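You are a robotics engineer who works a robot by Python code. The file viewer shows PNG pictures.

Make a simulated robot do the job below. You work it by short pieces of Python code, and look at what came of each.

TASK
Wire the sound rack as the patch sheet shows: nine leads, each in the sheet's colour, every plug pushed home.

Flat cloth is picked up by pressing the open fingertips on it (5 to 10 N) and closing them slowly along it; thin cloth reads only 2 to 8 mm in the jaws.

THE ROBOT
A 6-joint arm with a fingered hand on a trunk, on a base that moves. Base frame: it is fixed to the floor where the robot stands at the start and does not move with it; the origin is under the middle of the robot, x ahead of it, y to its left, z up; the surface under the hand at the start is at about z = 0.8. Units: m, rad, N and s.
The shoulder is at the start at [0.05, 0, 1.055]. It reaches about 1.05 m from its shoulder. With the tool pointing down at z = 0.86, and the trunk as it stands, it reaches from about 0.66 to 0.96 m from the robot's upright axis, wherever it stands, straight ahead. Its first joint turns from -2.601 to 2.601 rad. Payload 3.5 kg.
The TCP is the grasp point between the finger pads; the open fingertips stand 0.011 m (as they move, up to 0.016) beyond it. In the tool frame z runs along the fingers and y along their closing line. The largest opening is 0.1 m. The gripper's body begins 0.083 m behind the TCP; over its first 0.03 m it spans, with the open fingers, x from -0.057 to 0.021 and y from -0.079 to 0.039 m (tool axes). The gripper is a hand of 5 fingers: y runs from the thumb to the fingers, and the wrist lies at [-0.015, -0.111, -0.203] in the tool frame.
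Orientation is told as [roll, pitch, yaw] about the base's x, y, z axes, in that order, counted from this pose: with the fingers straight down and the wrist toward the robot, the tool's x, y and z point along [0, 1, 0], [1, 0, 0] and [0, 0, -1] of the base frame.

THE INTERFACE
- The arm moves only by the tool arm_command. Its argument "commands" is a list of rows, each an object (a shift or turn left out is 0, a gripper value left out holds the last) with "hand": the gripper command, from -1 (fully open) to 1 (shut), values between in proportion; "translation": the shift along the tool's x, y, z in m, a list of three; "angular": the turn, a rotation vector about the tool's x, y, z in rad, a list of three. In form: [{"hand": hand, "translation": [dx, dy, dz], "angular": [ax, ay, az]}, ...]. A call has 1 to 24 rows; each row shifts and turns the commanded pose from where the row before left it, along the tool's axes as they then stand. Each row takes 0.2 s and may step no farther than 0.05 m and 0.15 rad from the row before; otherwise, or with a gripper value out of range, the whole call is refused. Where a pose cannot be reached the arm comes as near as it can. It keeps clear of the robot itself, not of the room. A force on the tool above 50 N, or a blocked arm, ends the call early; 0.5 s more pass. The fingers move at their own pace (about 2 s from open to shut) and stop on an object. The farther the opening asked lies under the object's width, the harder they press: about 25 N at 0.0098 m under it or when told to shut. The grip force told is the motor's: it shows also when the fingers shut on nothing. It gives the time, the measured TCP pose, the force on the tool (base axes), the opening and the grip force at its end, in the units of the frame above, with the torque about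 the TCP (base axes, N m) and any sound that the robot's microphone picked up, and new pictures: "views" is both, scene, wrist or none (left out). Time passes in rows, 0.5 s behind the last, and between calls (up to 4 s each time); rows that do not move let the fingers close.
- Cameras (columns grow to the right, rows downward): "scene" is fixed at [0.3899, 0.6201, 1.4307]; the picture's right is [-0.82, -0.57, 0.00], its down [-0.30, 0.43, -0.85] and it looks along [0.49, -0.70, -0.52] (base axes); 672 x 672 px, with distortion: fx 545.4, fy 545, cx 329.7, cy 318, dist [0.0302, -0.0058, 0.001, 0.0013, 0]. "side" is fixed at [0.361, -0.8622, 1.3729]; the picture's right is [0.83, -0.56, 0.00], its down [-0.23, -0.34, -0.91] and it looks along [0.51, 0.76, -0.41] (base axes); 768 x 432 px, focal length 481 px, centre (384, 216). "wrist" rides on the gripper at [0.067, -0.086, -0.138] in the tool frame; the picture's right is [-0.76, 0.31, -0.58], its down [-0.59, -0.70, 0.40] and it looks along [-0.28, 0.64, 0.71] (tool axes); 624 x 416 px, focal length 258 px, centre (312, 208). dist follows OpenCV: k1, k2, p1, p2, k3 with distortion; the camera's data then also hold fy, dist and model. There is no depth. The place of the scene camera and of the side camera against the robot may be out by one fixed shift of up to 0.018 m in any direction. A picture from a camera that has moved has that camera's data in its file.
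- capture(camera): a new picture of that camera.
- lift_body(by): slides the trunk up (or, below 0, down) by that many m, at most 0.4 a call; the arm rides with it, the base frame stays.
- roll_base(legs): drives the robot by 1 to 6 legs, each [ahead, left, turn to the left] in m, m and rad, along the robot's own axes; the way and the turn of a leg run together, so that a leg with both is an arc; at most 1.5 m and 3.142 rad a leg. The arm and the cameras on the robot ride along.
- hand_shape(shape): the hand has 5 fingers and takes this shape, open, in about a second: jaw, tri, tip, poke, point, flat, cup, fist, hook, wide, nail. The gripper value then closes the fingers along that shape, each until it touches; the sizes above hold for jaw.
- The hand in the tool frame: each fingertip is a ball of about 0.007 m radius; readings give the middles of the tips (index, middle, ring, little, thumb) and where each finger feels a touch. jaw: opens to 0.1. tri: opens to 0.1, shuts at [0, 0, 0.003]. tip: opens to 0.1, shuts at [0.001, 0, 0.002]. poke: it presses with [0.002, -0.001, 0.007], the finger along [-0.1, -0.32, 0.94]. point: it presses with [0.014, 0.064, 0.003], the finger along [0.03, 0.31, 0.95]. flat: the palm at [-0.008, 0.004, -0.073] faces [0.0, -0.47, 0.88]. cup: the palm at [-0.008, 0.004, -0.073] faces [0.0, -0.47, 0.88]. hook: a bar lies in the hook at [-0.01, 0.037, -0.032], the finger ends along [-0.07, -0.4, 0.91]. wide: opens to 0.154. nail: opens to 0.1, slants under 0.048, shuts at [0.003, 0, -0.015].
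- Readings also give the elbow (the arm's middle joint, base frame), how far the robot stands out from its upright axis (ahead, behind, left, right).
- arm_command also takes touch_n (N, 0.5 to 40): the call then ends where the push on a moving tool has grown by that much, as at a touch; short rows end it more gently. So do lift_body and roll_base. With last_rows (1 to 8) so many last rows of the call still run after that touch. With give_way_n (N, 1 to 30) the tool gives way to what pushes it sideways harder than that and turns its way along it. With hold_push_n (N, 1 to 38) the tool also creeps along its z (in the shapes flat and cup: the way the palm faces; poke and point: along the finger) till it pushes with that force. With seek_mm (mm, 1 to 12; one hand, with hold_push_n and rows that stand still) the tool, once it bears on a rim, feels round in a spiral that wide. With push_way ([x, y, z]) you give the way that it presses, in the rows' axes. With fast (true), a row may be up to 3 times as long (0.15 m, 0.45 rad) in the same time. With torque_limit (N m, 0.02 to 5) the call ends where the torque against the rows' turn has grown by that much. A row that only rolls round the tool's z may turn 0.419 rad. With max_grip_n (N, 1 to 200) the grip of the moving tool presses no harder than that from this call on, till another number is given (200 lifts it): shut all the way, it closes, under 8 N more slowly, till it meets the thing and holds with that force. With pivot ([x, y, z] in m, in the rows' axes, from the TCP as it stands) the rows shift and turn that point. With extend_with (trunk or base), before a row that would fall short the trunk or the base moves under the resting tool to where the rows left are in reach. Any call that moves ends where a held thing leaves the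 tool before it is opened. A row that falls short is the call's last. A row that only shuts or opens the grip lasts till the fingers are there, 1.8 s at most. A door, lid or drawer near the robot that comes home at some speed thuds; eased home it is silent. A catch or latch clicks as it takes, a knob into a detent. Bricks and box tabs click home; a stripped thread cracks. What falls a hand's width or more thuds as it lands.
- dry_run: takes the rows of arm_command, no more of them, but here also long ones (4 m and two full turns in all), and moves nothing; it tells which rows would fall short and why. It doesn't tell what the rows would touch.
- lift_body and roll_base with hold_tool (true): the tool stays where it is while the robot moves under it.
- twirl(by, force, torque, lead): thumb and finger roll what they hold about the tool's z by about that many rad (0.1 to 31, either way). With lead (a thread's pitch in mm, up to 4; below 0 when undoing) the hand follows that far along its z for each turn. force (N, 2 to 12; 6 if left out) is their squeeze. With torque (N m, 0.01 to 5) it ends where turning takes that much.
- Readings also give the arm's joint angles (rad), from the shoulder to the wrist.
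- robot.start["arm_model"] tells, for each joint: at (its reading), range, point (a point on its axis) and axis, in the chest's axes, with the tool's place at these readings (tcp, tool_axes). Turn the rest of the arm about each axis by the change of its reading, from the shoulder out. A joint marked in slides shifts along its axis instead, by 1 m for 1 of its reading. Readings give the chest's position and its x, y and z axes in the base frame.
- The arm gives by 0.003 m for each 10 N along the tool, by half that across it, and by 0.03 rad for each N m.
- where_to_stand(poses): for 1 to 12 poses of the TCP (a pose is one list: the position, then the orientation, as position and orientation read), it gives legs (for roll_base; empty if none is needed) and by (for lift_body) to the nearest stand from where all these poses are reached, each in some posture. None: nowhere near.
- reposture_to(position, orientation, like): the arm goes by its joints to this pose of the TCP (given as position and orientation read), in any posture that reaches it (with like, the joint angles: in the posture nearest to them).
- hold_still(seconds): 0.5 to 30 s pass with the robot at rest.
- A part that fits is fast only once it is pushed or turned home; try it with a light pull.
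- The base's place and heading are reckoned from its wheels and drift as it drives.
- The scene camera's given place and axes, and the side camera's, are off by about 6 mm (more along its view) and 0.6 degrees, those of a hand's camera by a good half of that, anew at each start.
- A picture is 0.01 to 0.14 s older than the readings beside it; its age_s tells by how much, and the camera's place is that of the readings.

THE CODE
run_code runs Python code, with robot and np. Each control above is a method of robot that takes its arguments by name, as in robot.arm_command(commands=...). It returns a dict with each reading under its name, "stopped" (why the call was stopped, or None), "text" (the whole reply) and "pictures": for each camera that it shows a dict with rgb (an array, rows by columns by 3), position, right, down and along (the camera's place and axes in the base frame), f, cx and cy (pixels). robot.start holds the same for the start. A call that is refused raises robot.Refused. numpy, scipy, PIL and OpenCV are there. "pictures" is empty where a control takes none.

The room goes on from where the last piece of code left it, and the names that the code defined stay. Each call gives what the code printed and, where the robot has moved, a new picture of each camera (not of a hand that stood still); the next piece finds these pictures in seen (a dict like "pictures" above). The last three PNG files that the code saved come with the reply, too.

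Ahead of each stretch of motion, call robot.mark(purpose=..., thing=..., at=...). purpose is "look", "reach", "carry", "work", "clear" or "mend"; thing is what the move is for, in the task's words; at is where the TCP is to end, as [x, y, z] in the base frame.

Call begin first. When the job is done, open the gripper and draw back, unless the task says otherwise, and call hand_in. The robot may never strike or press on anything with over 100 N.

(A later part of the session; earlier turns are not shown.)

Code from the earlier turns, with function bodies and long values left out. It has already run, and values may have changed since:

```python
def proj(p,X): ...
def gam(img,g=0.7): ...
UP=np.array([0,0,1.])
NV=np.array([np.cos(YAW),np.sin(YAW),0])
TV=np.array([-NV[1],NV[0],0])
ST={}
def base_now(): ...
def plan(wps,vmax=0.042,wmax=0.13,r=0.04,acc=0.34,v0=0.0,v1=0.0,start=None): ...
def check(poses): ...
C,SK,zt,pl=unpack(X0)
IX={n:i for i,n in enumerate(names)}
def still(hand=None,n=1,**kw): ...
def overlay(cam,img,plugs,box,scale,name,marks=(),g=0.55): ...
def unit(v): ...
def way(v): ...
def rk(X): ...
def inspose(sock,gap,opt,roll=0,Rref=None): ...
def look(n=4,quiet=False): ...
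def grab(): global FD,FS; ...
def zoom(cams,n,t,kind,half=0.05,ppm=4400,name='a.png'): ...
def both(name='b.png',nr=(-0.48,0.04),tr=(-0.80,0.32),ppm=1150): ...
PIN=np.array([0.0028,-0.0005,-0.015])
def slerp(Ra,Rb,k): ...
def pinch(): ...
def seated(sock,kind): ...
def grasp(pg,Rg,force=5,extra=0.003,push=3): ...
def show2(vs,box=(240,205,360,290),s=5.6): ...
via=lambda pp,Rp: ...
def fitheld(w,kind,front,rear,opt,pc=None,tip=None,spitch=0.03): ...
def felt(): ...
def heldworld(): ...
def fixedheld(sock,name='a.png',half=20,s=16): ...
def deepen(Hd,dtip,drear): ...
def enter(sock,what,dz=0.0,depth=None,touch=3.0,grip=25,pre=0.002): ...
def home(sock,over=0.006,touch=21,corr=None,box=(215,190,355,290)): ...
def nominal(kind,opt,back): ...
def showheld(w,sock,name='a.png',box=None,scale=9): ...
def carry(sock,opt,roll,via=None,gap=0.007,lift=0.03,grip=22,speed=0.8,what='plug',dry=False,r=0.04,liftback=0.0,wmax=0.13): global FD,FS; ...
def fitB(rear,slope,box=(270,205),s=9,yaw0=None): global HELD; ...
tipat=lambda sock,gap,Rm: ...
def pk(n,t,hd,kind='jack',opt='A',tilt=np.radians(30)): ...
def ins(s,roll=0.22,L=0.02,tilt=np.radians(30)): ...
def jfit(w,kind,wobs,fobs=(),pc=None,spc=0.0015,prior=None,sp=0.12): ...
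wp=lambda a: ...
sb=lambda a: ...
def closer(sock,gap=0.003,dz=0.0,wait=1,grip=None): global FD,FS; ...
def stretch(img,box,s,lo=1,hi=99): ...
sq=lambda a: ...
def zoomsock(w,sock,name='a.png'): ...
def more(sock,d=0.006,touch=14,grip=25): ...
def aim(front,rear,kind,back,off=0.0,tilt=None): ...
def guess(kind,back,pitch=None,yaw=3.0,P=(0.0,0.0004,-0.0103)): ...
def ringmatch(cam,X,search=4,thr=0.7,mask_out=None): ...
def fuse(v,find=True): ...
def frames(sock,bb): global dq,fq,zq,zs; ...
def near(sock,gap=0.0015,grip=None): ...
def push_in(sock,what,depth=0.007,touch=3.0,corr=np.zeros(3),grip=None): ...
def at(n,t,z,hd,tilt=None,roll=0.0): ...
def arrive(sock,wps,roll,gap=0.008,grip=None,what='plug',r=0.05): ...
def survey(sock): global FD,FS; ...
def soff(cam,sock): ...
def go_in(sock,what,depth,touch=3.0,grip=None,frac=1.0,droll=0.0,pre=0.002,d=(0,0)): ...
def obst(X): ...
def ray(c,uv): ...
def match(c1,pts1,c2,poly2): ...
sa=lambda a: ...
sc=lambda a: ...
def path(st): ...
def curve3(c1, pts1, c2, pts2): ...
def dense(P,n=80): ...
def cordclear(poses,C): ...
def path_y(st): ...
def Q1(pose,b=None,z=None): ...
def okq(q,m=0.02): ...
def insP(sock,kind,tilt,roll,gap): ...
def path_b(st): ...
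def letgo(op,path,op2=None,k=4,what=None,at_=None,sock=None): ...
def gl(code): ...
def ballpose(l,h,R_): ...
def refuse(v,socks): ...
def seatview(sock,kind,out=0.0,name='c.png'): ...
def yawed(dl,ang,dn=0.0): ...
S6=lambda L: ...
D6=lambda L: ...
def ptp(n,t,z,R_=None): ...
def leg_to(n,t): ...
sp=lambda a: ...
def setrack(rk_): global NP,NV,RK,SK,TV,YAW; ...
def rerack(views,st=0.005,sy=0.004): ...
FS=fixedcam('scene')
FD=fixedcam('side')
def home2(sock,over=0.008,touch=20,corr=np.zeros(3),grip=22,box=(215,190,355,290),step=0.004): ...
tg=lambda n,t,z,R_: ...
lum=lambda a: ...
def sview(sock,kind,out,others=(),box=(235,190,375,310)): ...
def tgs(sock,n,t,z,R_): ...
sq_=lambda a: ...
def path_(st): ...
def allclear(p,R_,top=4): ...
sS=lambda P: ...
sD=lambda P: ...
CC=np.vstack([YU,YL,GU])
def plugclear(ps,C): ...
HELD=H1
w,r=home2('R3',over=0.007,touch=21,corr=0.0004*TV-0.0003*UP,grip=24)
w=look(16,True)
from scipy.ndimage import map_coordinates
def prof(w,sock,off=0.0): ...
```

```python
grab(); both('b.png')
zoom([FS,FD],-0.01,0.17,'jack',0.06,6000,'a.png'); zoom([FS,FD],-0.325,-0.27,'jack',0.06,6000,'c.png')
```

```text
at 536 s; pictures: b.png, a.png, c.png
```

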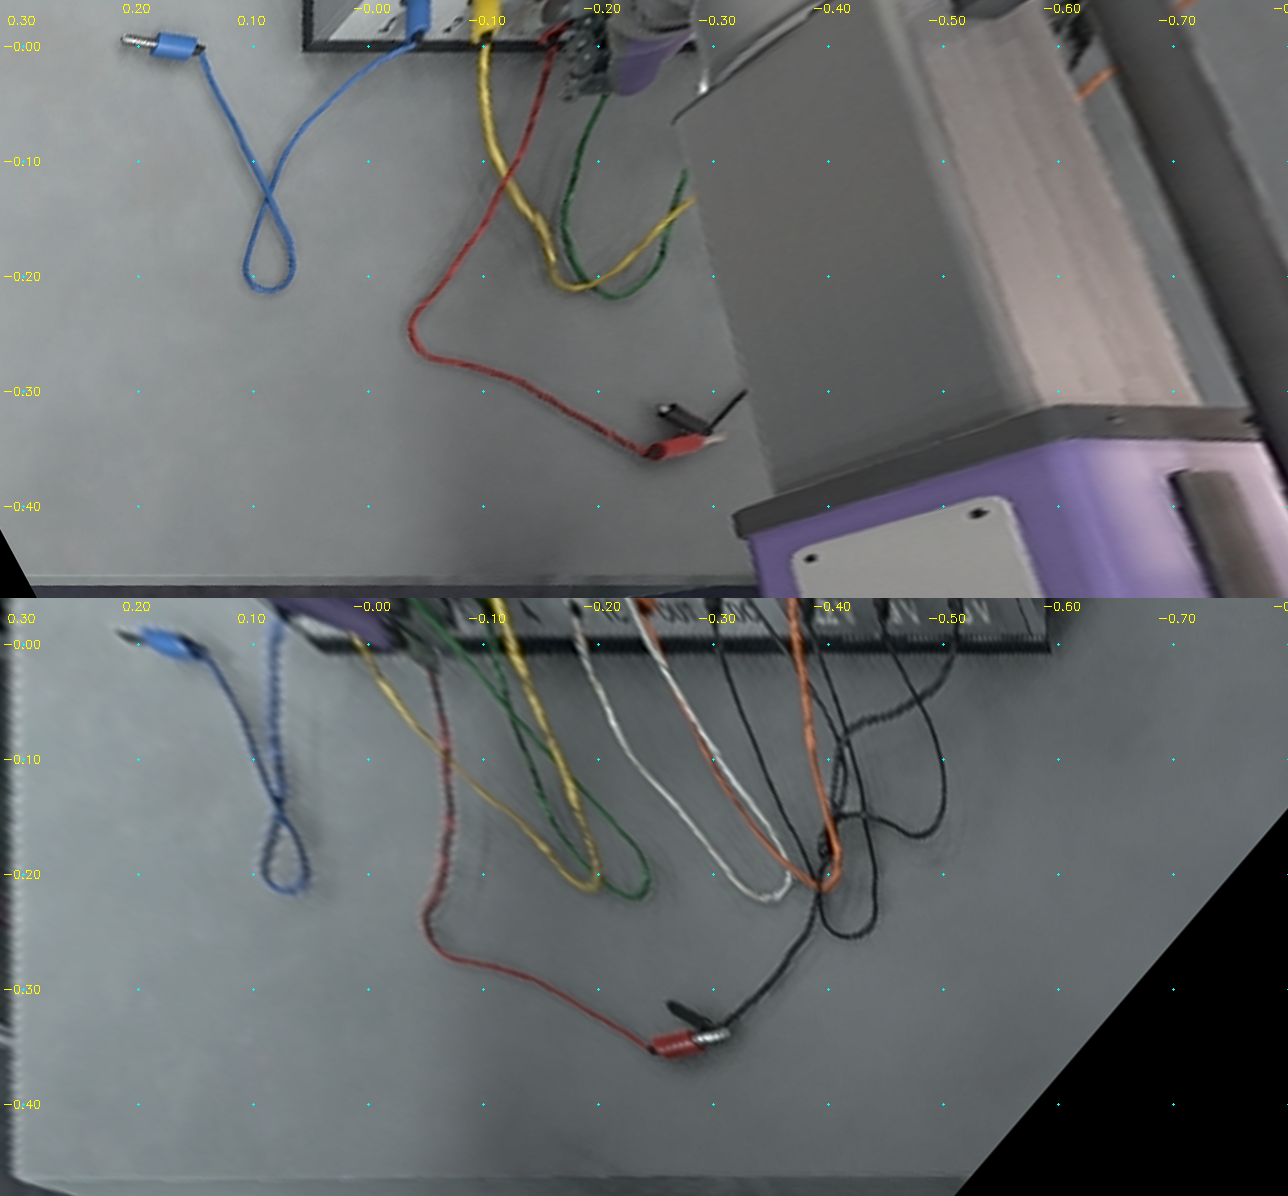

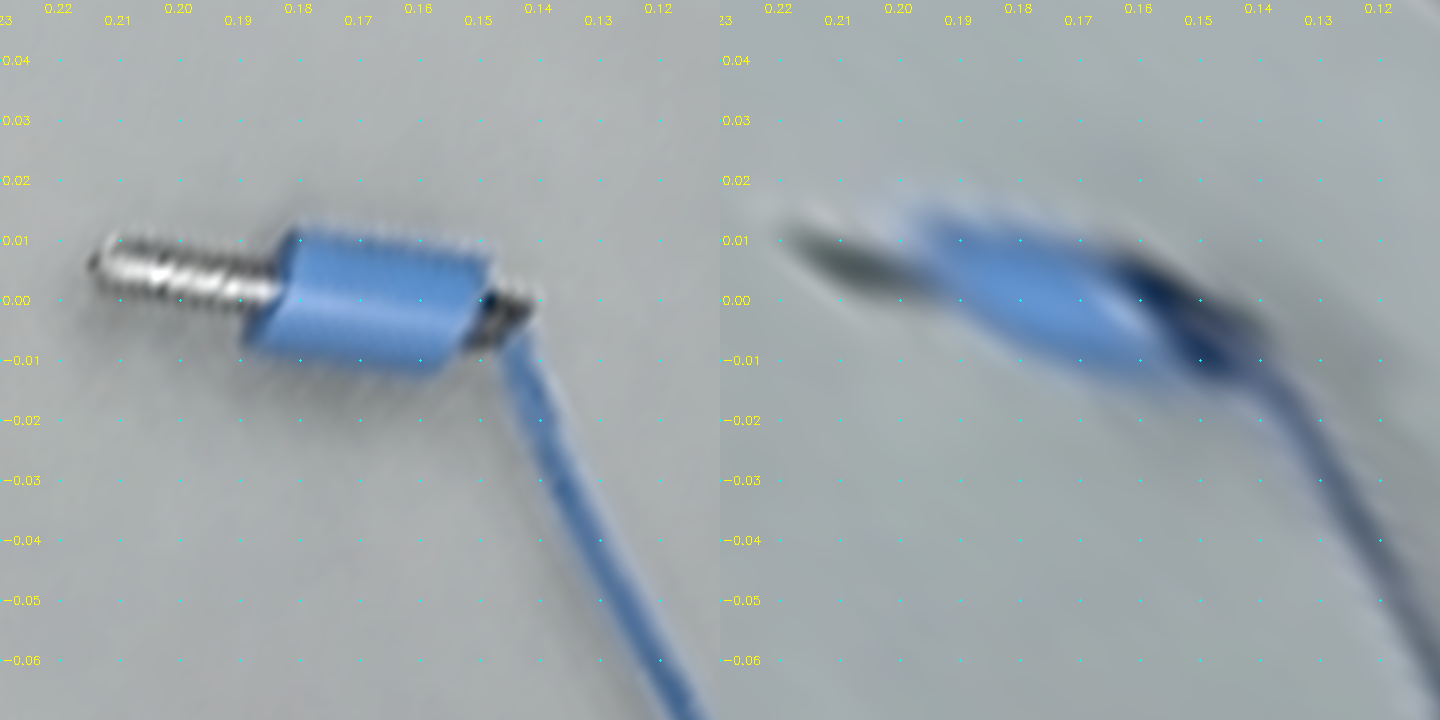

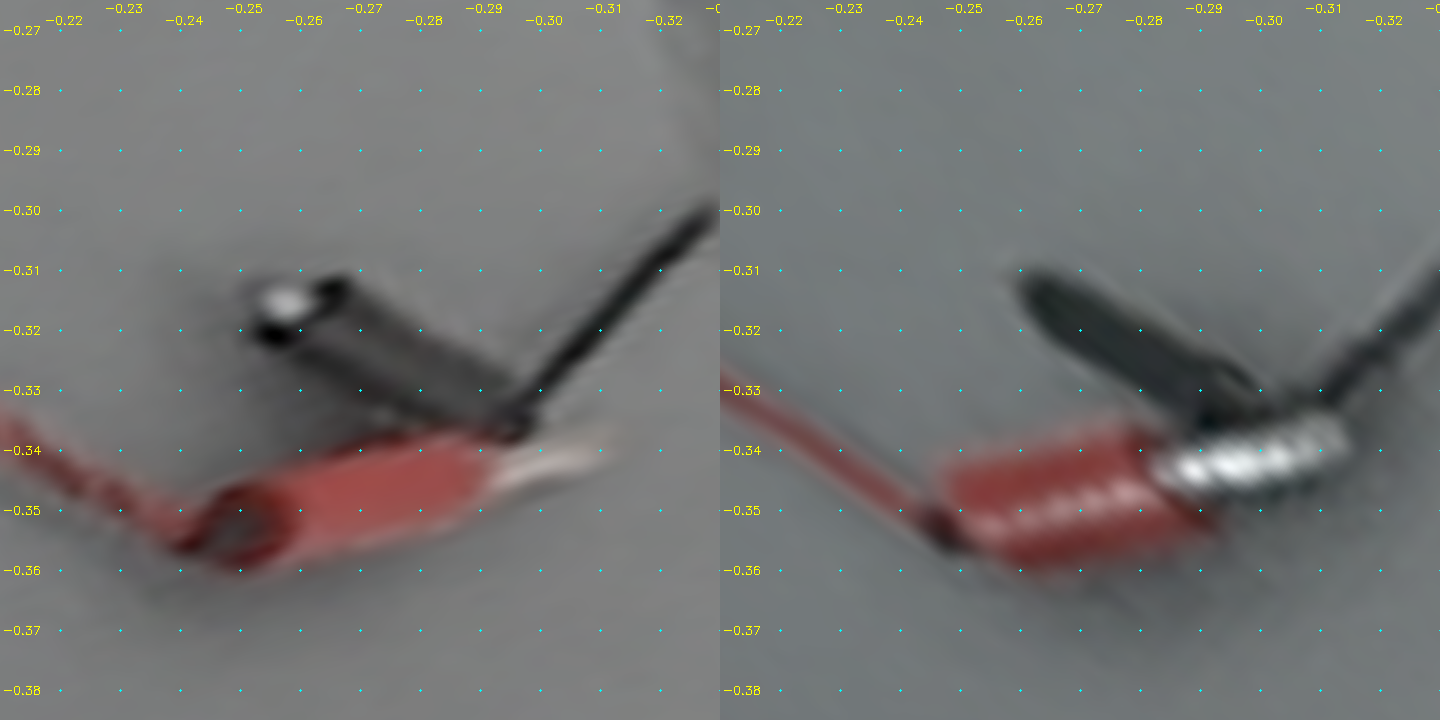

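```python
SKIP='R3'; base,zc=base_now()
fr,rr_=(0.002,0.1845),(-0.002,0.153)
pg,Rg=aim(fr,rr_,'jack',0.0245,0.0,np.radians(23))
ph=pg+0.019*UP
print(Q1((pg,Rg)),allclear(pg,Rg))
def path_(st):
    p0,R_=st
    return plan([(p0+0.016*UP-0.022*NV,R_,0.4),at(-0.105,-0.085,0.89,6,26,0.12),at(-0.125,0.04,0.90,42,24,0.04),(ph+0.028*UP-0.03*NV-0.008*TV,slerp(Rg,R_,0.06),1.0),(ph+0.012*UP,Rg,0.7),(ph,Rg,0.4)],r=0.04,start=st)
ps=path_((ST['p'],ST['R'])); Q=check(ps); print(cordclear(ps,CC)); print(np.array([rk(p+R_@PIN) for p,R_ in ps]).round(3)); print(Q[-1])
for pitch in (20,23,26):
  for roll in (0.05,0.14,0.2):
    H_=HELD; HELD=guess('jack',0.024,pitch,0.5,P=(0.0028,0.0003,-0.014))
    for s in ('BOSS','HERO'):
        pp,Rp=inspose(s,-0.0295,'A',roll); print(s,pitch,roll,allclear(pp,Rp,2),Q1((pp,Rp)),Q1(inspose(s,0.03,'A',roll)))
    HELD=H_
```

```text
[-0.27  1.32  0.    0.25  0.25 -0.6   0.25] [(1.2, 'table', 'thumbip'), (6.6, 'table', 'ringp'), (6.9, 'table', 'idxdip'), (9.1, 'table', 'litp')]
17 rows; clear {'rack': (0.022, 'litk'), 'sheet': (0.025, 'cam'), 'table': (0.02, 'thumbip'), 'plugs': (0.008, 'thumbip')} slide 0.099..0.248 q5 -1.04..-0.63 |q4| 0.58 |q6| 1.94 dq 0.20
(np.float64(0.015), 'idxk', 1)
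[[-0.032 -0.109  0.86 ]
 [-0.046 -0.108  0.869]
 [-0.064 -0.102  0.876]
 [-0.091 -0.087  0.886]
 [-0.106 -0.065  0.891]
 [-0.112 -0.042  0.893]
 [-0.116 -0.017  0.895]
 [-0.12   0.008  0.897]
 [-0.119  0.031  0.897]
 [-0.11   0.056  0.893]
 [-0.092  0.079  0.884]
 [-0.073  0.102  0.875]
 [-0.054  0.125  0.866]
 [-0.037  0.142  0.858]
 [-0.018  0.156  0.849]
 [-0.002  0.16   0.837]
 [-0.001  0.16   0.828]]
[-0.2692  1.3475  0.      0.2478  0.2448 -0.6288  0.258 ]
BOSS 20 0.05 [(18.8, 'rack', 'thumbip'), (20.0, 'rack', 'idxdip')] [-0.17  1.52  0.    0.24 -0.64 -1.27  1.85] [-0.17  1.51  0.    0.18 -0.64 -1.27  1.85]
HERO 20 0.05 [(18.8, 'rack', 'thumbip'), (20.0, 'rack', 'idxdip')] [-0.29  1.52  0.    0.25 -0.66 -1.34  1.94] [-0.3   1.51  0.    0.19 -0.66 -1.35  1.96]
BOSS 20 0.14 [(18.8, 'rack', 'thumbip'), (20.0, 'rack', 'idxdip')] [-0.15  1.53  0.    0.24 -0.54 -1.26  1.82] [-0.15  1.53  0.    0.18 -0.54 -1.26  1.82]
HERO 20 0.14 [(18.8, 'rack', 'thumbip'), (20.0, 'rack', 'idxdip')] [-0.26  1.53  0.    0.25 -0.57 -1.32  1.92] [-0.28  1.53  0.    0.19 -0.57 -1.33  1.93]
BOSS 20 0.2 [(18.8, 'rack', 'thumbip'), (20.0, 'rack', 'idxdip')] [-0.13  1.54  0.    0.24 -0.48 -1.26  1.8 ] [-0.13  1.53  0.    0.18 -0.48 -1.26  1.8 ]
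HERO 20 0.2 [(18.8, 'rack', 'thumbip'), (20.0, 'rack', 'idxdip')] [-0.25  1.54  0.    0.24 -0.5  -1.31  1.9 ] [-0.26  1.53  0.    0.18 -0.51 -1.32  1.92]
BOSS 23 0.05 [(19.2, 'rack', 'thumbip'), (20.5, 'rack', 'idxdip')] [-0.17  1.51  0.    0.23 -0.66 -1.22  1.89] [-0.17  1.51  0.    0.17 -0.66 -1.22  1.89]
HERO 23 0.05 [(19.2, 'rack', 'thumbip'), (20.5, 'rack', 'idxdip')] [-0.29  1.51  0.    0.24 -0.68 -1.3   1.98] [-0.3   1.51  0.    0.18 -0.68 -1.3   2.  ]
BOSS 23 0.14 [(19.2, 'rack', 'thumbip'), (20.5, 'rack', 'idxdip')] [-0.15  1.52  0.    0.23 -0.56 -1.22  1.86] [-0.15  1.52  0.    0.17 -0.56 -1.21  1.86]
HERO 23 0.14 [(19.2, 'rack', 'thumbip'), (20.5, 'rack', 'idxdip')] [-0.27  1.52  0.    0.24 -0.58 -1.28  1.96] [-0.28  1.52  0.    0.18 -0.59 -1.28  1.97]
BOSS 23 0.2 [(19.2, 'rack', 'thumbip'), (20.5, 'rack', 'idxdip')] [-0.13  1.53  0.    0.23 -0.49 -1.21  1.84] [-0.13  1.53  0.    0.17 -0.49 -1.21  1.84]
HERO 23 0.2 [(19.2, 'rack', 'thumbip'), (20.5, 'rack', 'idxdip')] [-0.25  1.53  0.    0.24 -0.52 -1.27  1.95] [-0.26  1.53  0.    0.18 -0.52 -1.27  1.96]
BOSS 26 0.05 [(19.5, 'rack', 'thumbip'), (20.9, 'rack', 'idxdip')] [-0.17  1.5   0.    0.22 -0.67 -1.18  1.93] [-0.17  1.5   0.    0.16 -0.68 -1.18  1.94]
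HERO 26 0.05 [(19.5, 'rack', 'thumbip'), (20.9, 'rack', 'idxdip')] [-0.29  1.5   0.    0.23 -0.7  -1.26  2.03] [-0.3   1.5   0.    0.17 -0.7  -1.26  2.04]
BOSS 26 0.14 [(19.5, 'rack', 'thumbip'), (20.9, 'rack', 'idxdip')] [-0.15  1.51  0.    0.22 -0.57 -1.17  1.9 ] [-0.15  1.51  0.    0.16 -0.57 -1.17  1.9 ]
HERO 26 0.14 [(19.5, 'rack', 'thumbip'), (20.9, 'rack', 'idxdip')] [-0.27  1.52  0.    0.23 -0.6  -1.24  2.01] [-0.28  1.51  0.    0.17 -0.61 -1.24  2.02]
BOSS 26 0.2 [(19.5, 'rack', 'thumbip'), (20.9, 'rack', 'idxdip')] [-0.13  1.52  0.    0.22 -0.51 -1.17  1.88] [-0.13  1.52  0.    0.16 -0.51 -1.16  1.88]
HERO 26 0.2 [(19.5, 'rack', 'thumbip'), (20.9, 'rack', 'idxdip')] [-0.25  1.52  0.    0.23 -0.54 -1.23  1.99] [-0.26  1.52  0.    0.17 -0.54 -1.23  2.  ]
at 536 s; pictures: none, as the robot has not moved
```

```python
r=letgo(0.020,path_,op2=0.024,k=5,what='blue lead plug',at_=pg,sock='red lead plug in R3'); SKIP=None
w=look(4); grab()
cam=w['cam']|{'rgb':gam(w['rgb'])}
zoom([cam,FS],0.0,0.17,'jack',0.06,6000,'a.png'); both('b.png'); print(rk(pinch()))
```

```text
17 rows; clear {'rack': (0.022, 'litk'), 'sheet': (0.025, 'cam'), 'table': (0.02, 'thumbip'), 'plugs': (0.008, 'thumbip')} slide 0.099..0.248 q5 -1.04..-0.63 |q4| 0.58 |q6| 1.94 dq 0.20
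time: 542.3 | position: [1.0305, 0.2865, 0.8087] | orientation: [0.401, -0.002, -0.008] | contact_force: [-0.8, -0.7, 0.5] | wrist_torque: [0.0, -0.01, -0.01] | opening: 0.0233 | finger_force: 0.0 | fingertips: [[0.0032, 0.0191, -0.0135], [-0.0088, -0.0119, -0.0324], [-0.0231, -0.0164, -0.0409], [-0.0327, -0.0144, -0.0487], [0.0021, -0.0198, -0.0149]] | joint angles: [-0.274, 1.344, 0.0, 0.244, 0.241, -0.623, 0.262] | joints allow a turn about the tool's z of: [1.222, -1.222]
   off target mm [-1.3  2.7 -3.9]
look: socks [] d [-0.4 -0.3  0.6 -1.8  0.5 -1.7] res []
[-0.0026  0.163   0.8242]
at 542 s; pictures: scene, wrist, side, a.png, b.png
```

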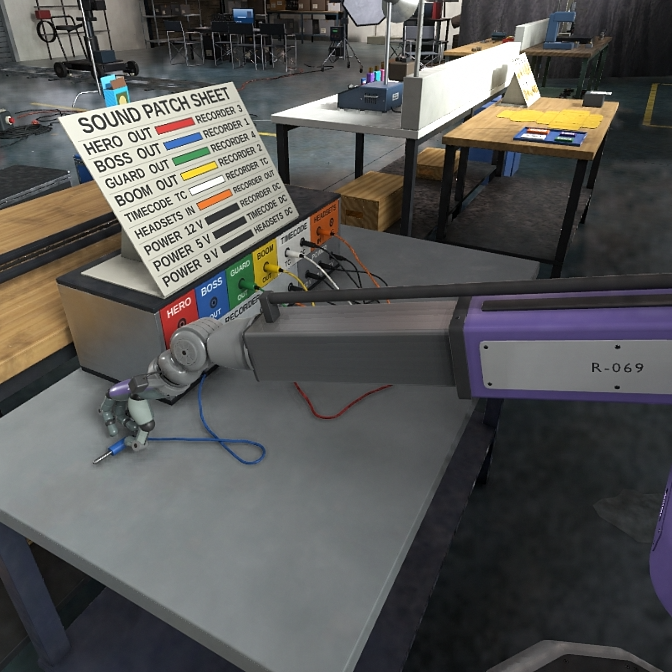

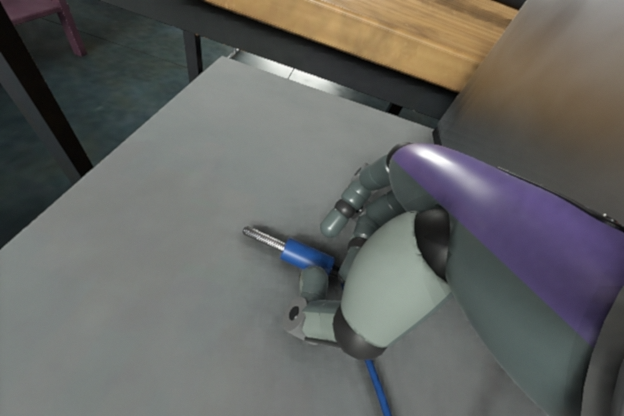

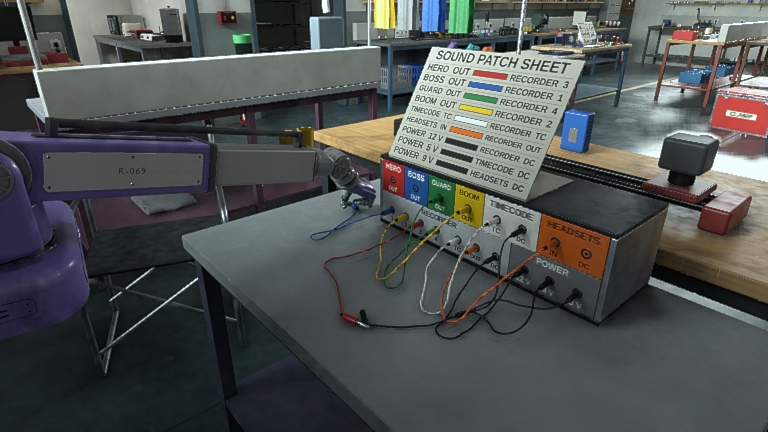

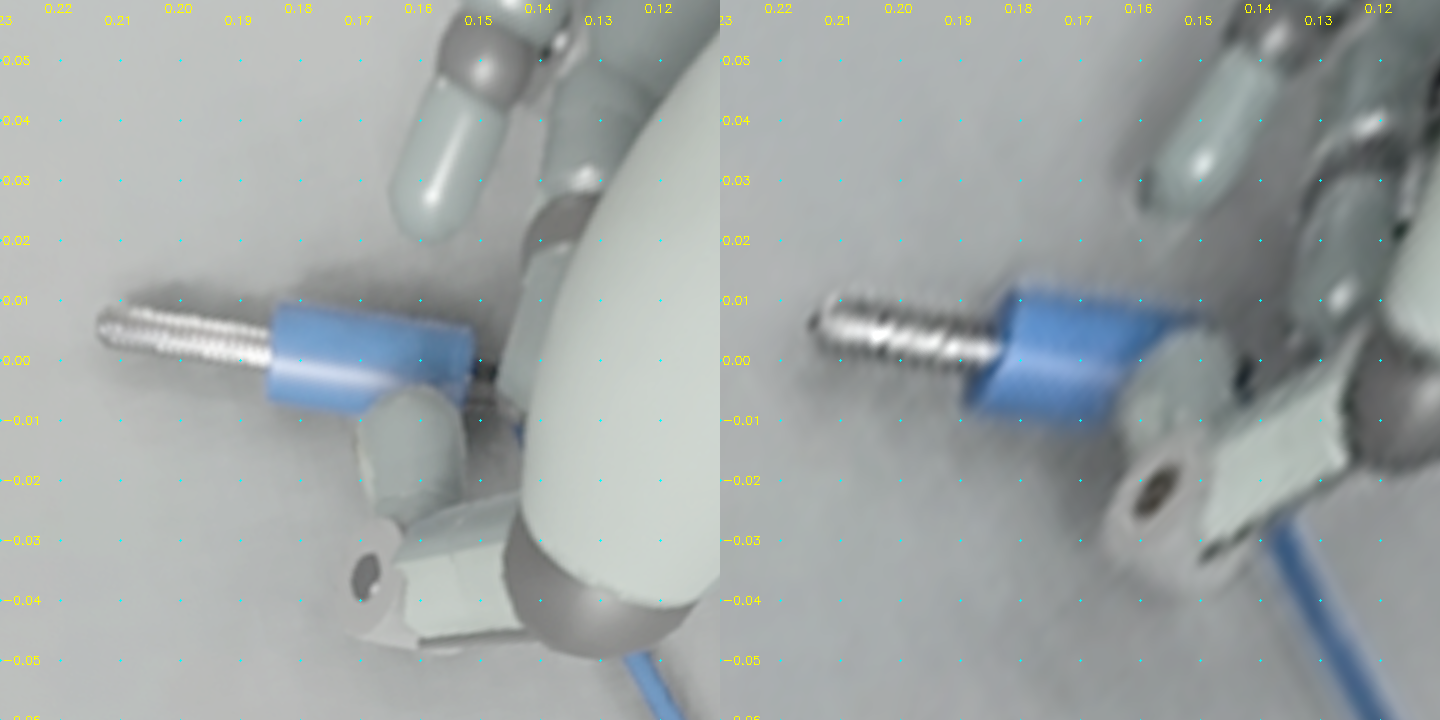

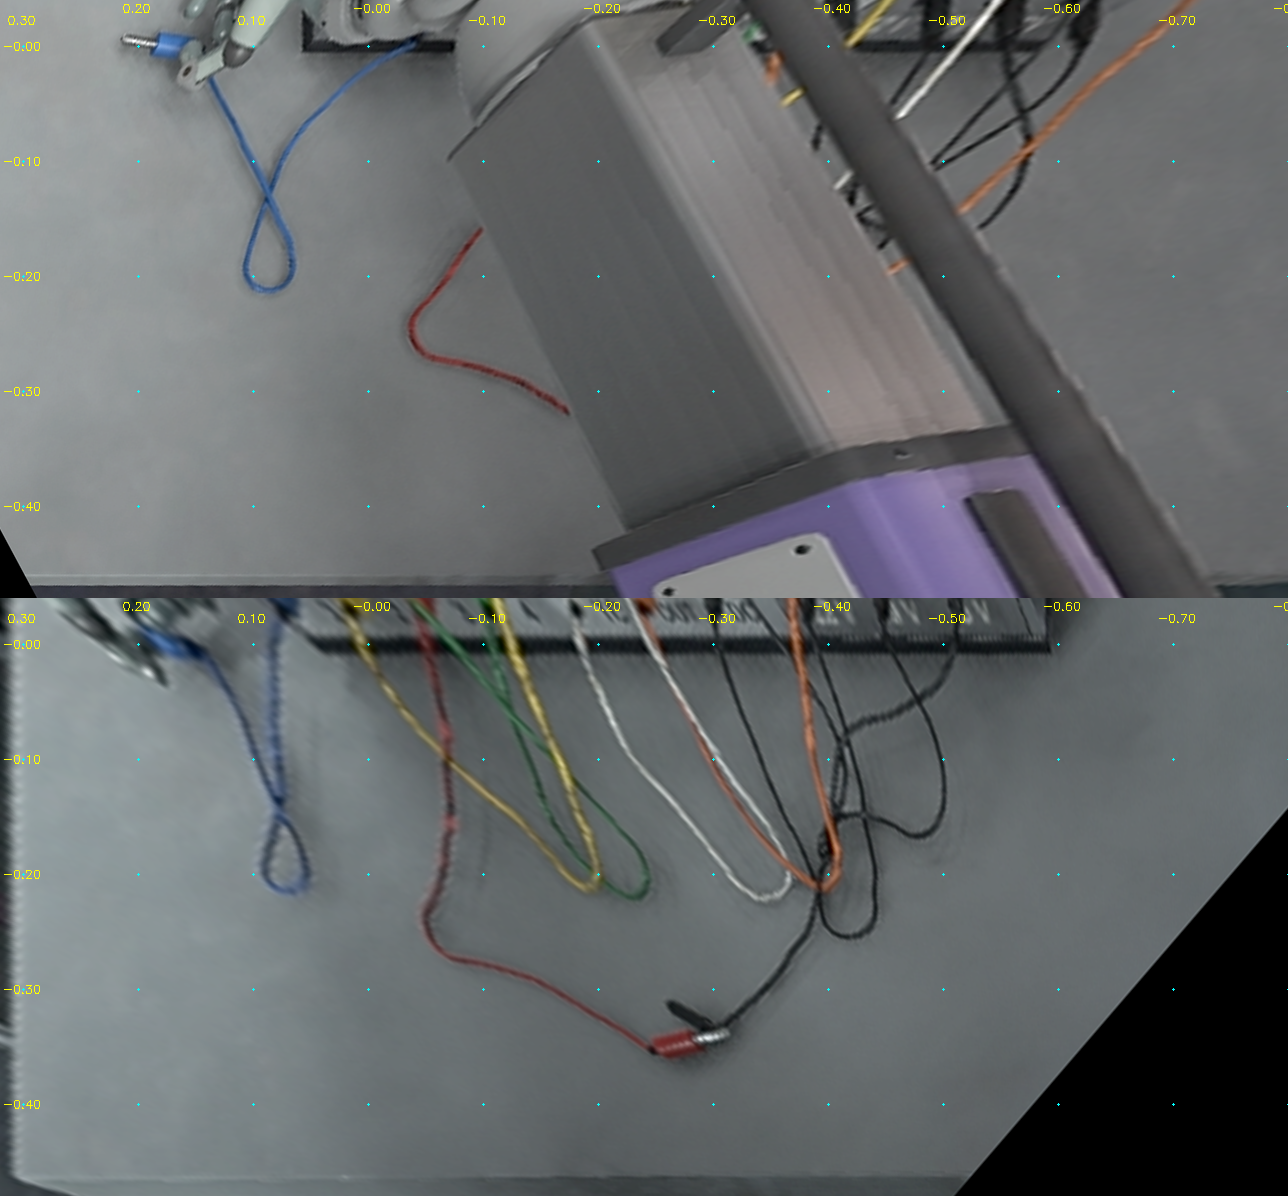

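```python
fr,rr_=(0.0015,0.1847),(-0.0027,0.1518)
pg,Rg=aim(fr,rr_,'jack',0.0232,0.0,np.radians(23))
robot.mark(purpose="reach",thing="blue lead plug",at=[float(x) for x in pg])
w0,w1=grasp(pg,Rg)
if rk(pinch())[2]<0.8115 and ST['opening']>0.008:
    r=still(1.0,2,max_grip_n=12,hold_push_n=4,push_way=way(-UP)); w1=look(3,True); print(rk(pinch()))
HELD=guess('jack',0.0232,23,0.5,P=(0.0028,0.0003,-0.014))
show2((w0,w1),(230,195,370,290),5)
```

```text
down: [1.032, 0.2833, 0.7951] [0.0, 0.1, 0.3] None stopped in row 5: the force on
pinch [-0.0008  0.1599  0.8097]
time: 546.0 | position: [1.0314, 0.2823, 0.7933] | orientation: [0.401, -0.002, -0.008] | contact_force: [-1.7, 0.1, 3.4] | mean force: [-1.19, -1.26, 3.4] | wrist_torque: [0.03, -0.01, -0.02] | opening: 0.0087 | finger_force: 4.7 | fingertips: [[0.0032, 0.0125, -0.0147], [-0.0085, -0.0161, -0.0444], [-0.0229, -0.0193, -0.0512], [-0.0307, -0.0166, -0.0605], [0.0034, -0.0131, -0.0153]] | touch: [[0.004, 0.0071, -0.014], -, -, -, [0.0036, -0.0077, -0.0144]] | joint angles: [-0.269, 1.323, 0.0, 0.25, 0.255, -0.602, 0.244] | joints allow a turn about the tool's z of: [1.222, -1.222]
pinch [-0.0018  0.1585  0.8082]
time: 546.7 | position: [1.0314, 0.2825, 0.7932] | orientation: [0.401, -0.002, -0.008] | contact_force: [-1.2, 0.4, 3.0] | mean force: [-1.12, -0.64, 3.45] | wrist_torque: [-0.02, -0.01, -0.02] | opening: 0.0088 | finger_force: 12.0 | fingertips: [[0.0035, 0.0111, -0.0148], [-0.0083, -0.0164, -0.0478], [-0.0223, -0.0189, -0.0541], [-0.0301, -0.0171, -0.0626], [0.0034, -0.0126, -0.0169]] | touch: [[0.0035, 0.006, -0.0149], -, -, -, [0.0036, -0.0082, -0.0142]] | joint angles: [-0.269, 1.323, 0.0, 0.25, 0.255, -0.602, 0.244] | joints allow a turn about the tool's z of: [1.222, -1.222]
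[-0.0018  0.1588  0.8081]
at 547 s; pictures: scene, wrist, side, a.png
```

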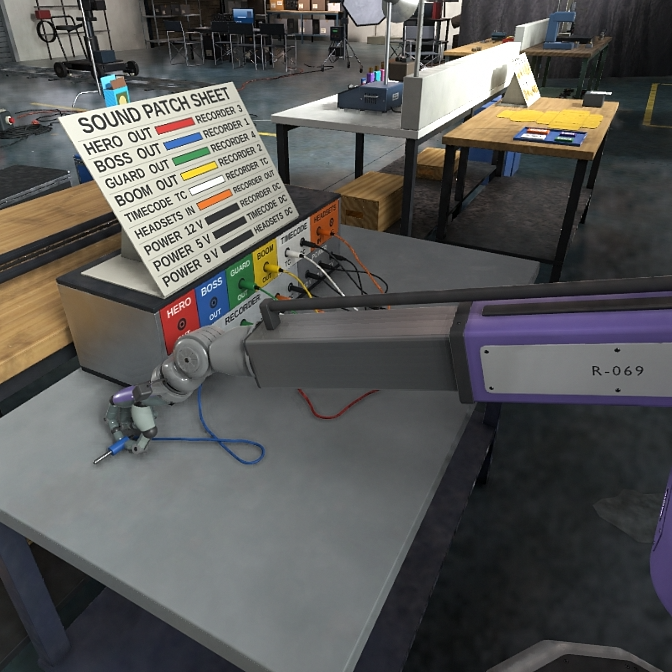

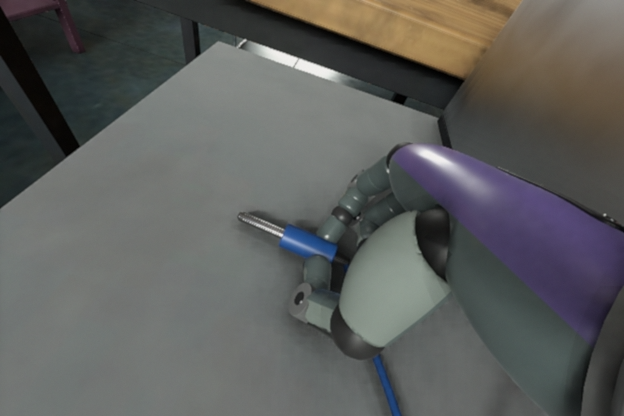

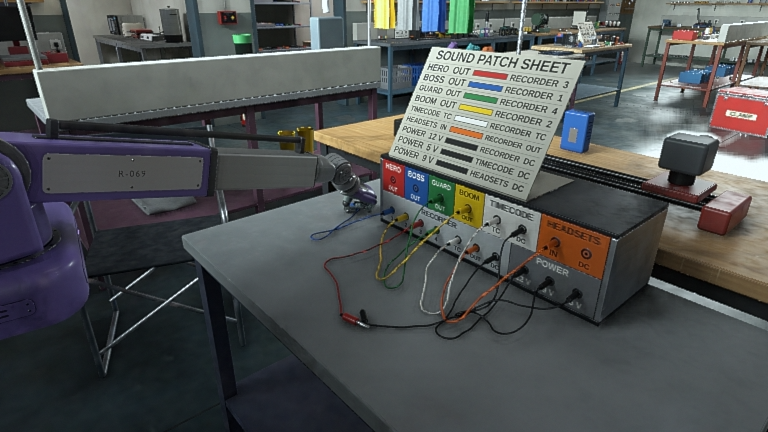

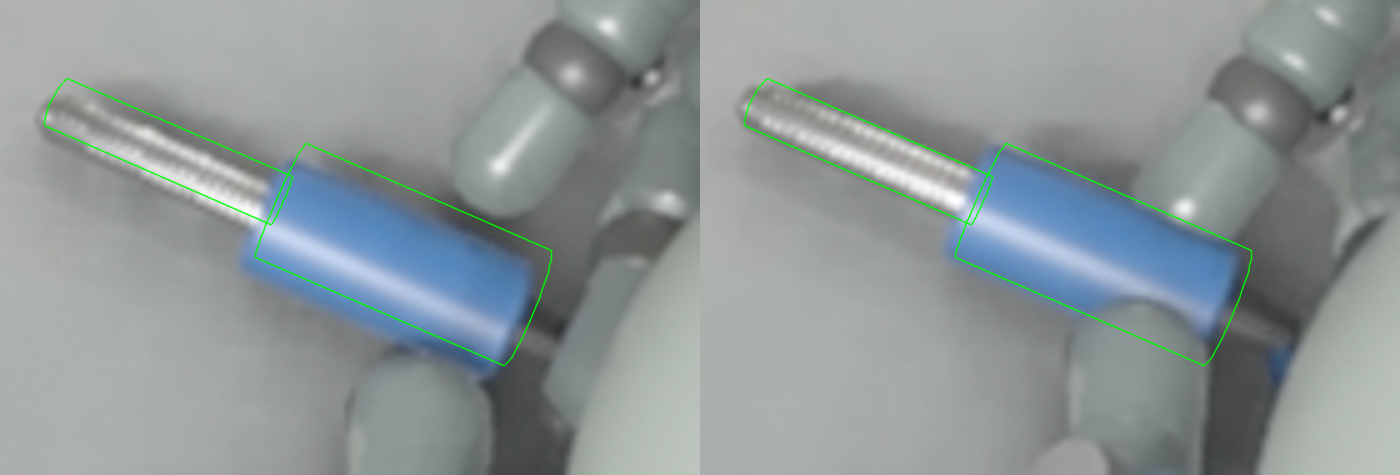

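```python
HELD=guess('jack',0.025,23,0.5,P=(0.0028,0.0003,-0.0143))
wps=[(ST['p']+0.028*UP,ST['R'],0.22),at(-0.075,0.125,0.875,62,23,0.03),at(-0.135,0.0,0.93,22,23,0.09)]
pp,Rp=inspose('BOSS',0.008,'A',0.12)
ps=plan(wps+[(pp-0.02*NV,Rp,0.8),(pp,Rp,0.35)],r=0.05); Q=check(ps); print(cordclear(ps,CC),plugclear(ps,CC), min(obst(p+R_@HELD['tip'])['rack'] for p,R_ in ps[:-3]))
assert cordclear(ps,CC)[0]>0.005
w=arrive('BOSS',wps,0.12,what='blue lead plug to BOSS OUT')
```

```text
19 rows; clear {'rack': (0.019, 'litk'), 'sheet': (0.071, 'idxk'), 'table': (0.009, 'thumbip'), 'plugs': (0.034, 'idxpip')} slide 0.104..0.248 q5 -1.22..-0.61 |q4| 0.58 |q6| 1.88 dq 0.22
(np.float64(0.04), 'idxpip', 18) (np.float64(0.0833), np.float64(0.03), 18) 0.03719119085073497
21 rows; clear {'rack': (0.016, 'thumbip'), 'sheet': (0.03, 'idxk'), 'table': (0.009, 'thumbip'), 'plugs': (0.027, 'idxpip')} slide 0.104..0.248 q5 -1.22..-0.61 |q4| 0.58 |q6| 1.88 dq 0.22
time: 550.9 | position: [1.0025, 0.0303, 0.9231] | orientation: [0.398, 0.125, -1.442] | contact_force: [0.3, 0.0, -0.2] | wrist_torque: [0.01, -0.02, 0.01] | opening: 0.0078 | finger_force: 11.8 | fingertips: [[0.0035, 0.0111, -0.0148], [-0.0081, -0.0156, -0.0495], [-0.0232, -0.0191, -0.0555], [-0.0318, -0.0169, -0.0624], [0.0026, -0.0129, -0.0141]] | touch: [[0.0026, 0.0074, -0.0144], -, -, -, [0.0035, -0.0075, -0.0133]] | joint angles: [-0.15, 1.517, 0.0, 0.192, -0.572, -1.216, 1.859] | joints allow a turn about the tool's z of: [1.571, -1.222]
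   off target mm [ 0.8  0.7 -2.4] rad [0.004 0.005 0.004]
look: socks ['HERO'] d [ 1.  -2.   0.  -0.1  0.6 -2. ] res [0.03]
tip-socket (n,t,z) mm [-6.4 -1.5 -2.6] axis t,z deg [ 0.1 -0.3]
at 551 s; pictures: scene, wrist, side, a.png, b.png, c.png
```

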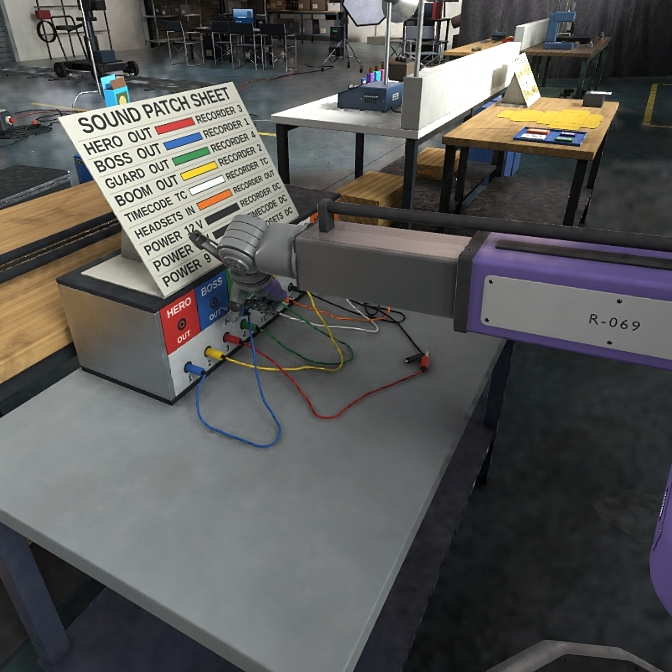

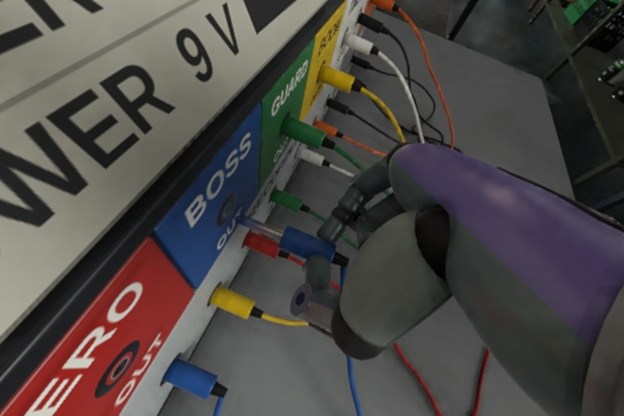

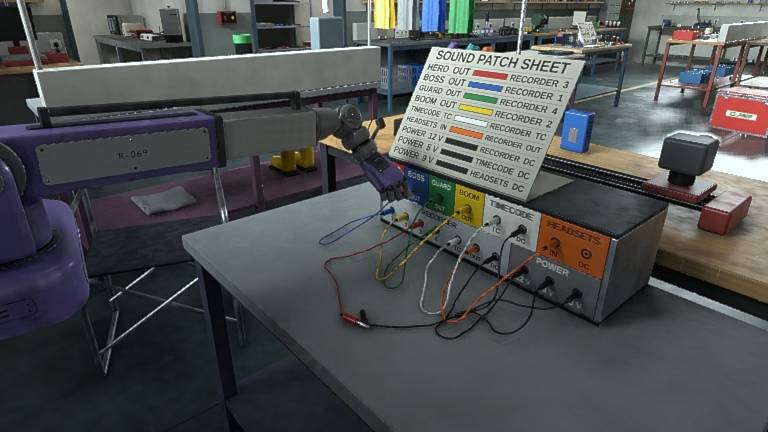

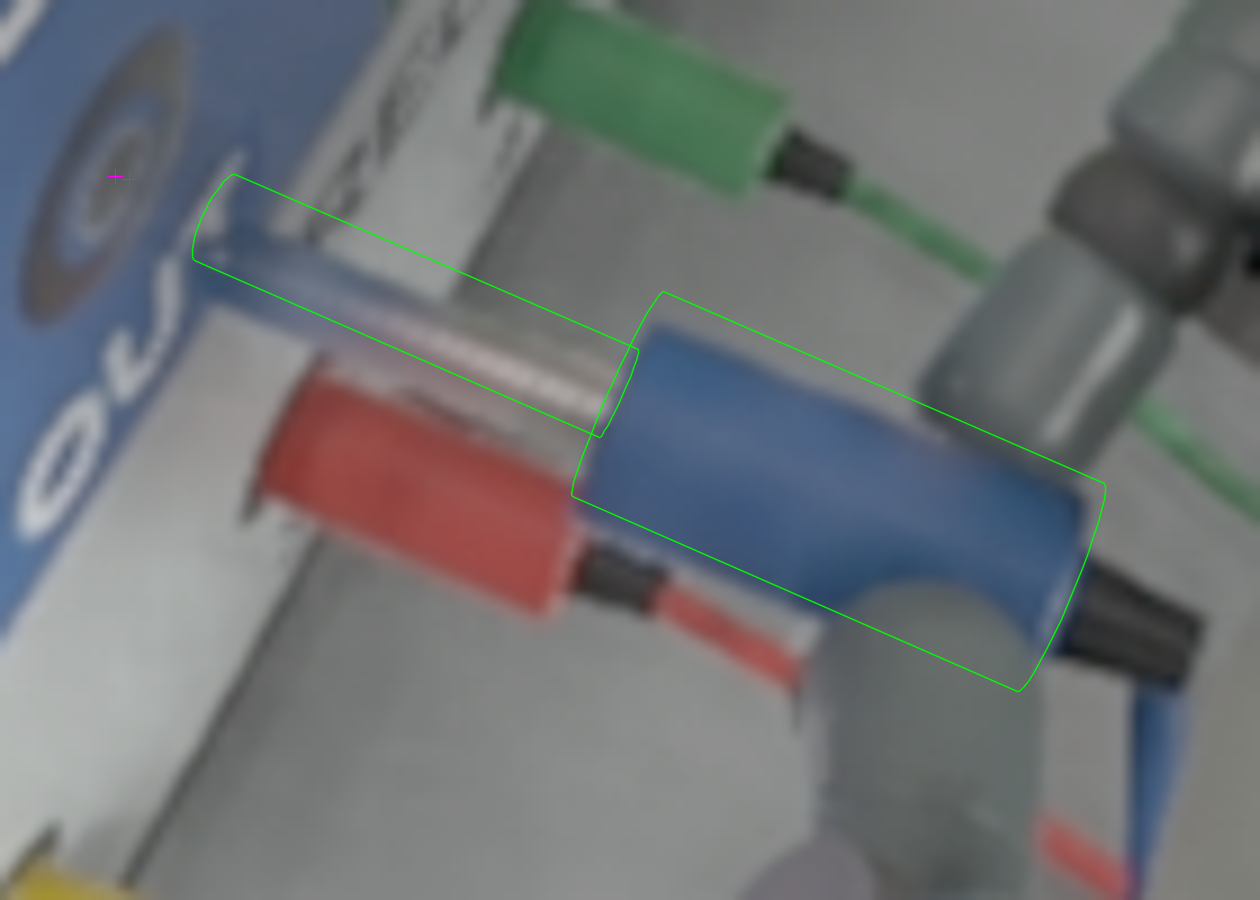

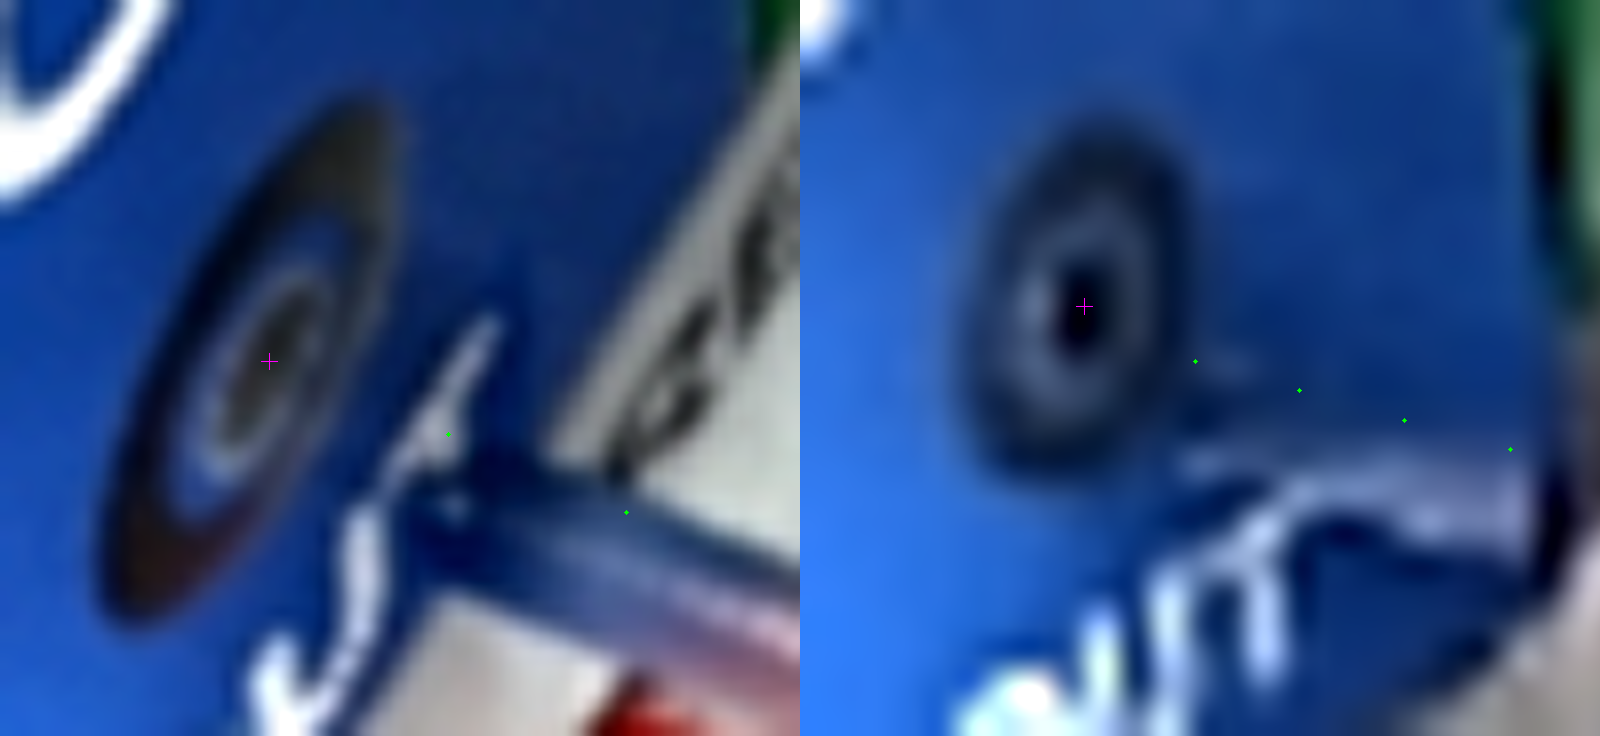

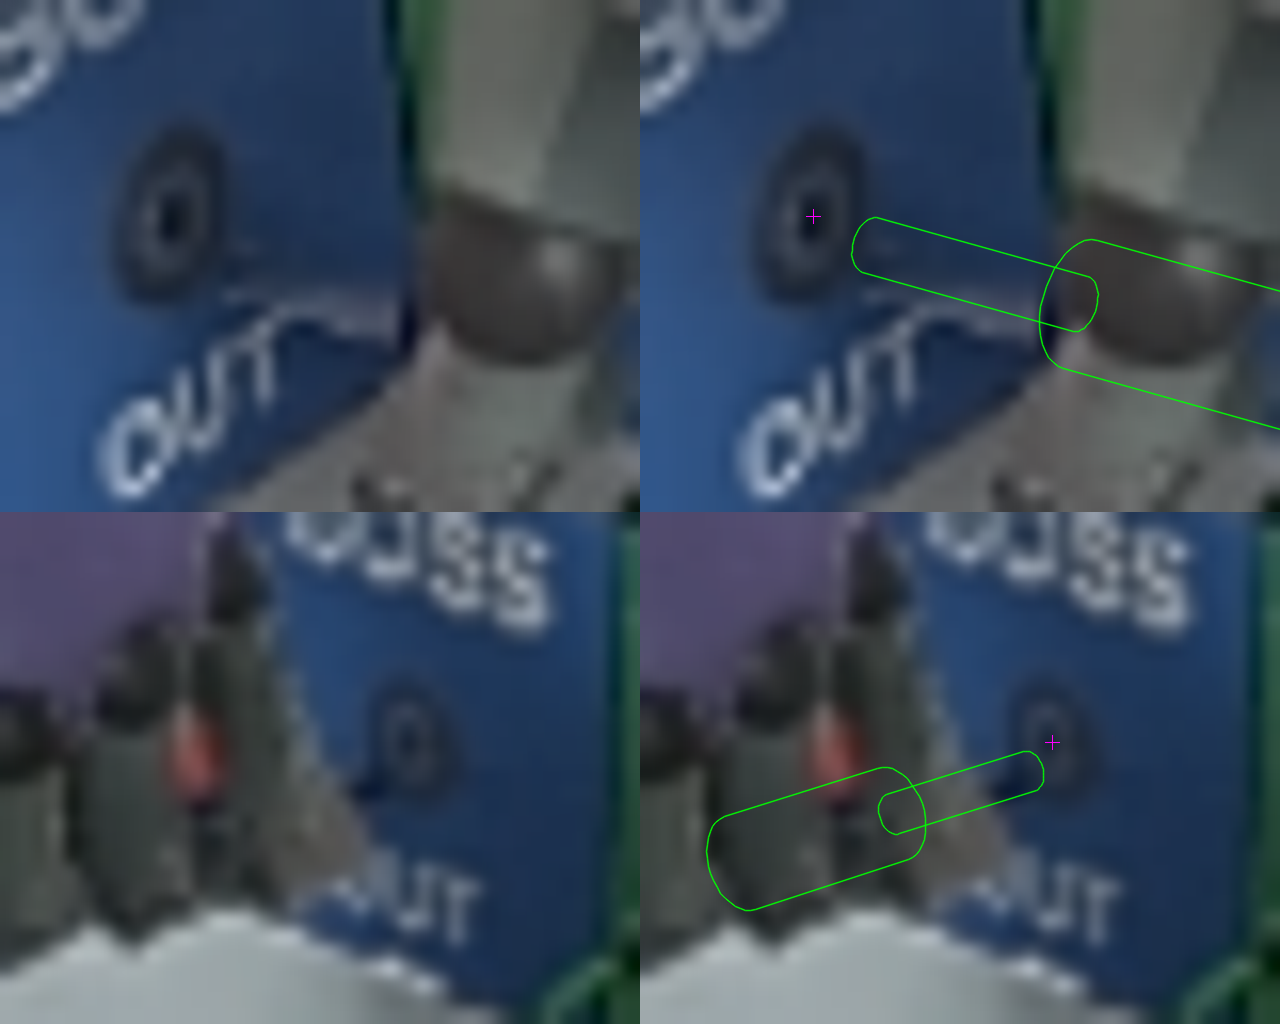

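```python
oS=soff(FS,'BOSS'); oD=soff(FD,'BOSS'); print(oS,oD)
refuse(w,{'BOSS':zq((266,365)),'HERO':w['socks'][IX['HERO']]})
H1=jfit(w,'jack',[('tip',zq((438,506)),0.6),('axis',zq((500,530)),0.3),('axis',zq((620,575)),0.3),('front',wp((612,418)),0.5),('rear',wp((1055,590)),0.7)],
        [(FS,'axis',zs((1250,417))+oS,0.45),(FS,'axis',zs((1450,484))+oS,0.45)],pc=felt(),spc=0.0015)
HELD=H1; showheld(w,'BOSS'); fixedheld('BOSS','c.png')
```

```text
[-0.0737 -0.0796] [0. 0.]
d [-0.1 -0.   0.3 -0.1  0.2 -0.7] [0.001, 0.002, 0.001, 0.002]
res [-0.3 -0.1  0.2 -0.1 -0.4 -0.3 -0.3 -0.2  0.3  0.1 -0.4  0.4  0.4  0.9 -0.6] 
 axis at pinch [  2.1   0.1 -13.5] behind front 25.2 pitch 25.2 yaw -0.4
tip-socket (n,t,z) mm [-6.6 -0.  -5.3] axis t,z deg [ 1.3 -2.4]
at 551 s; pictures: a.png, c.png
```

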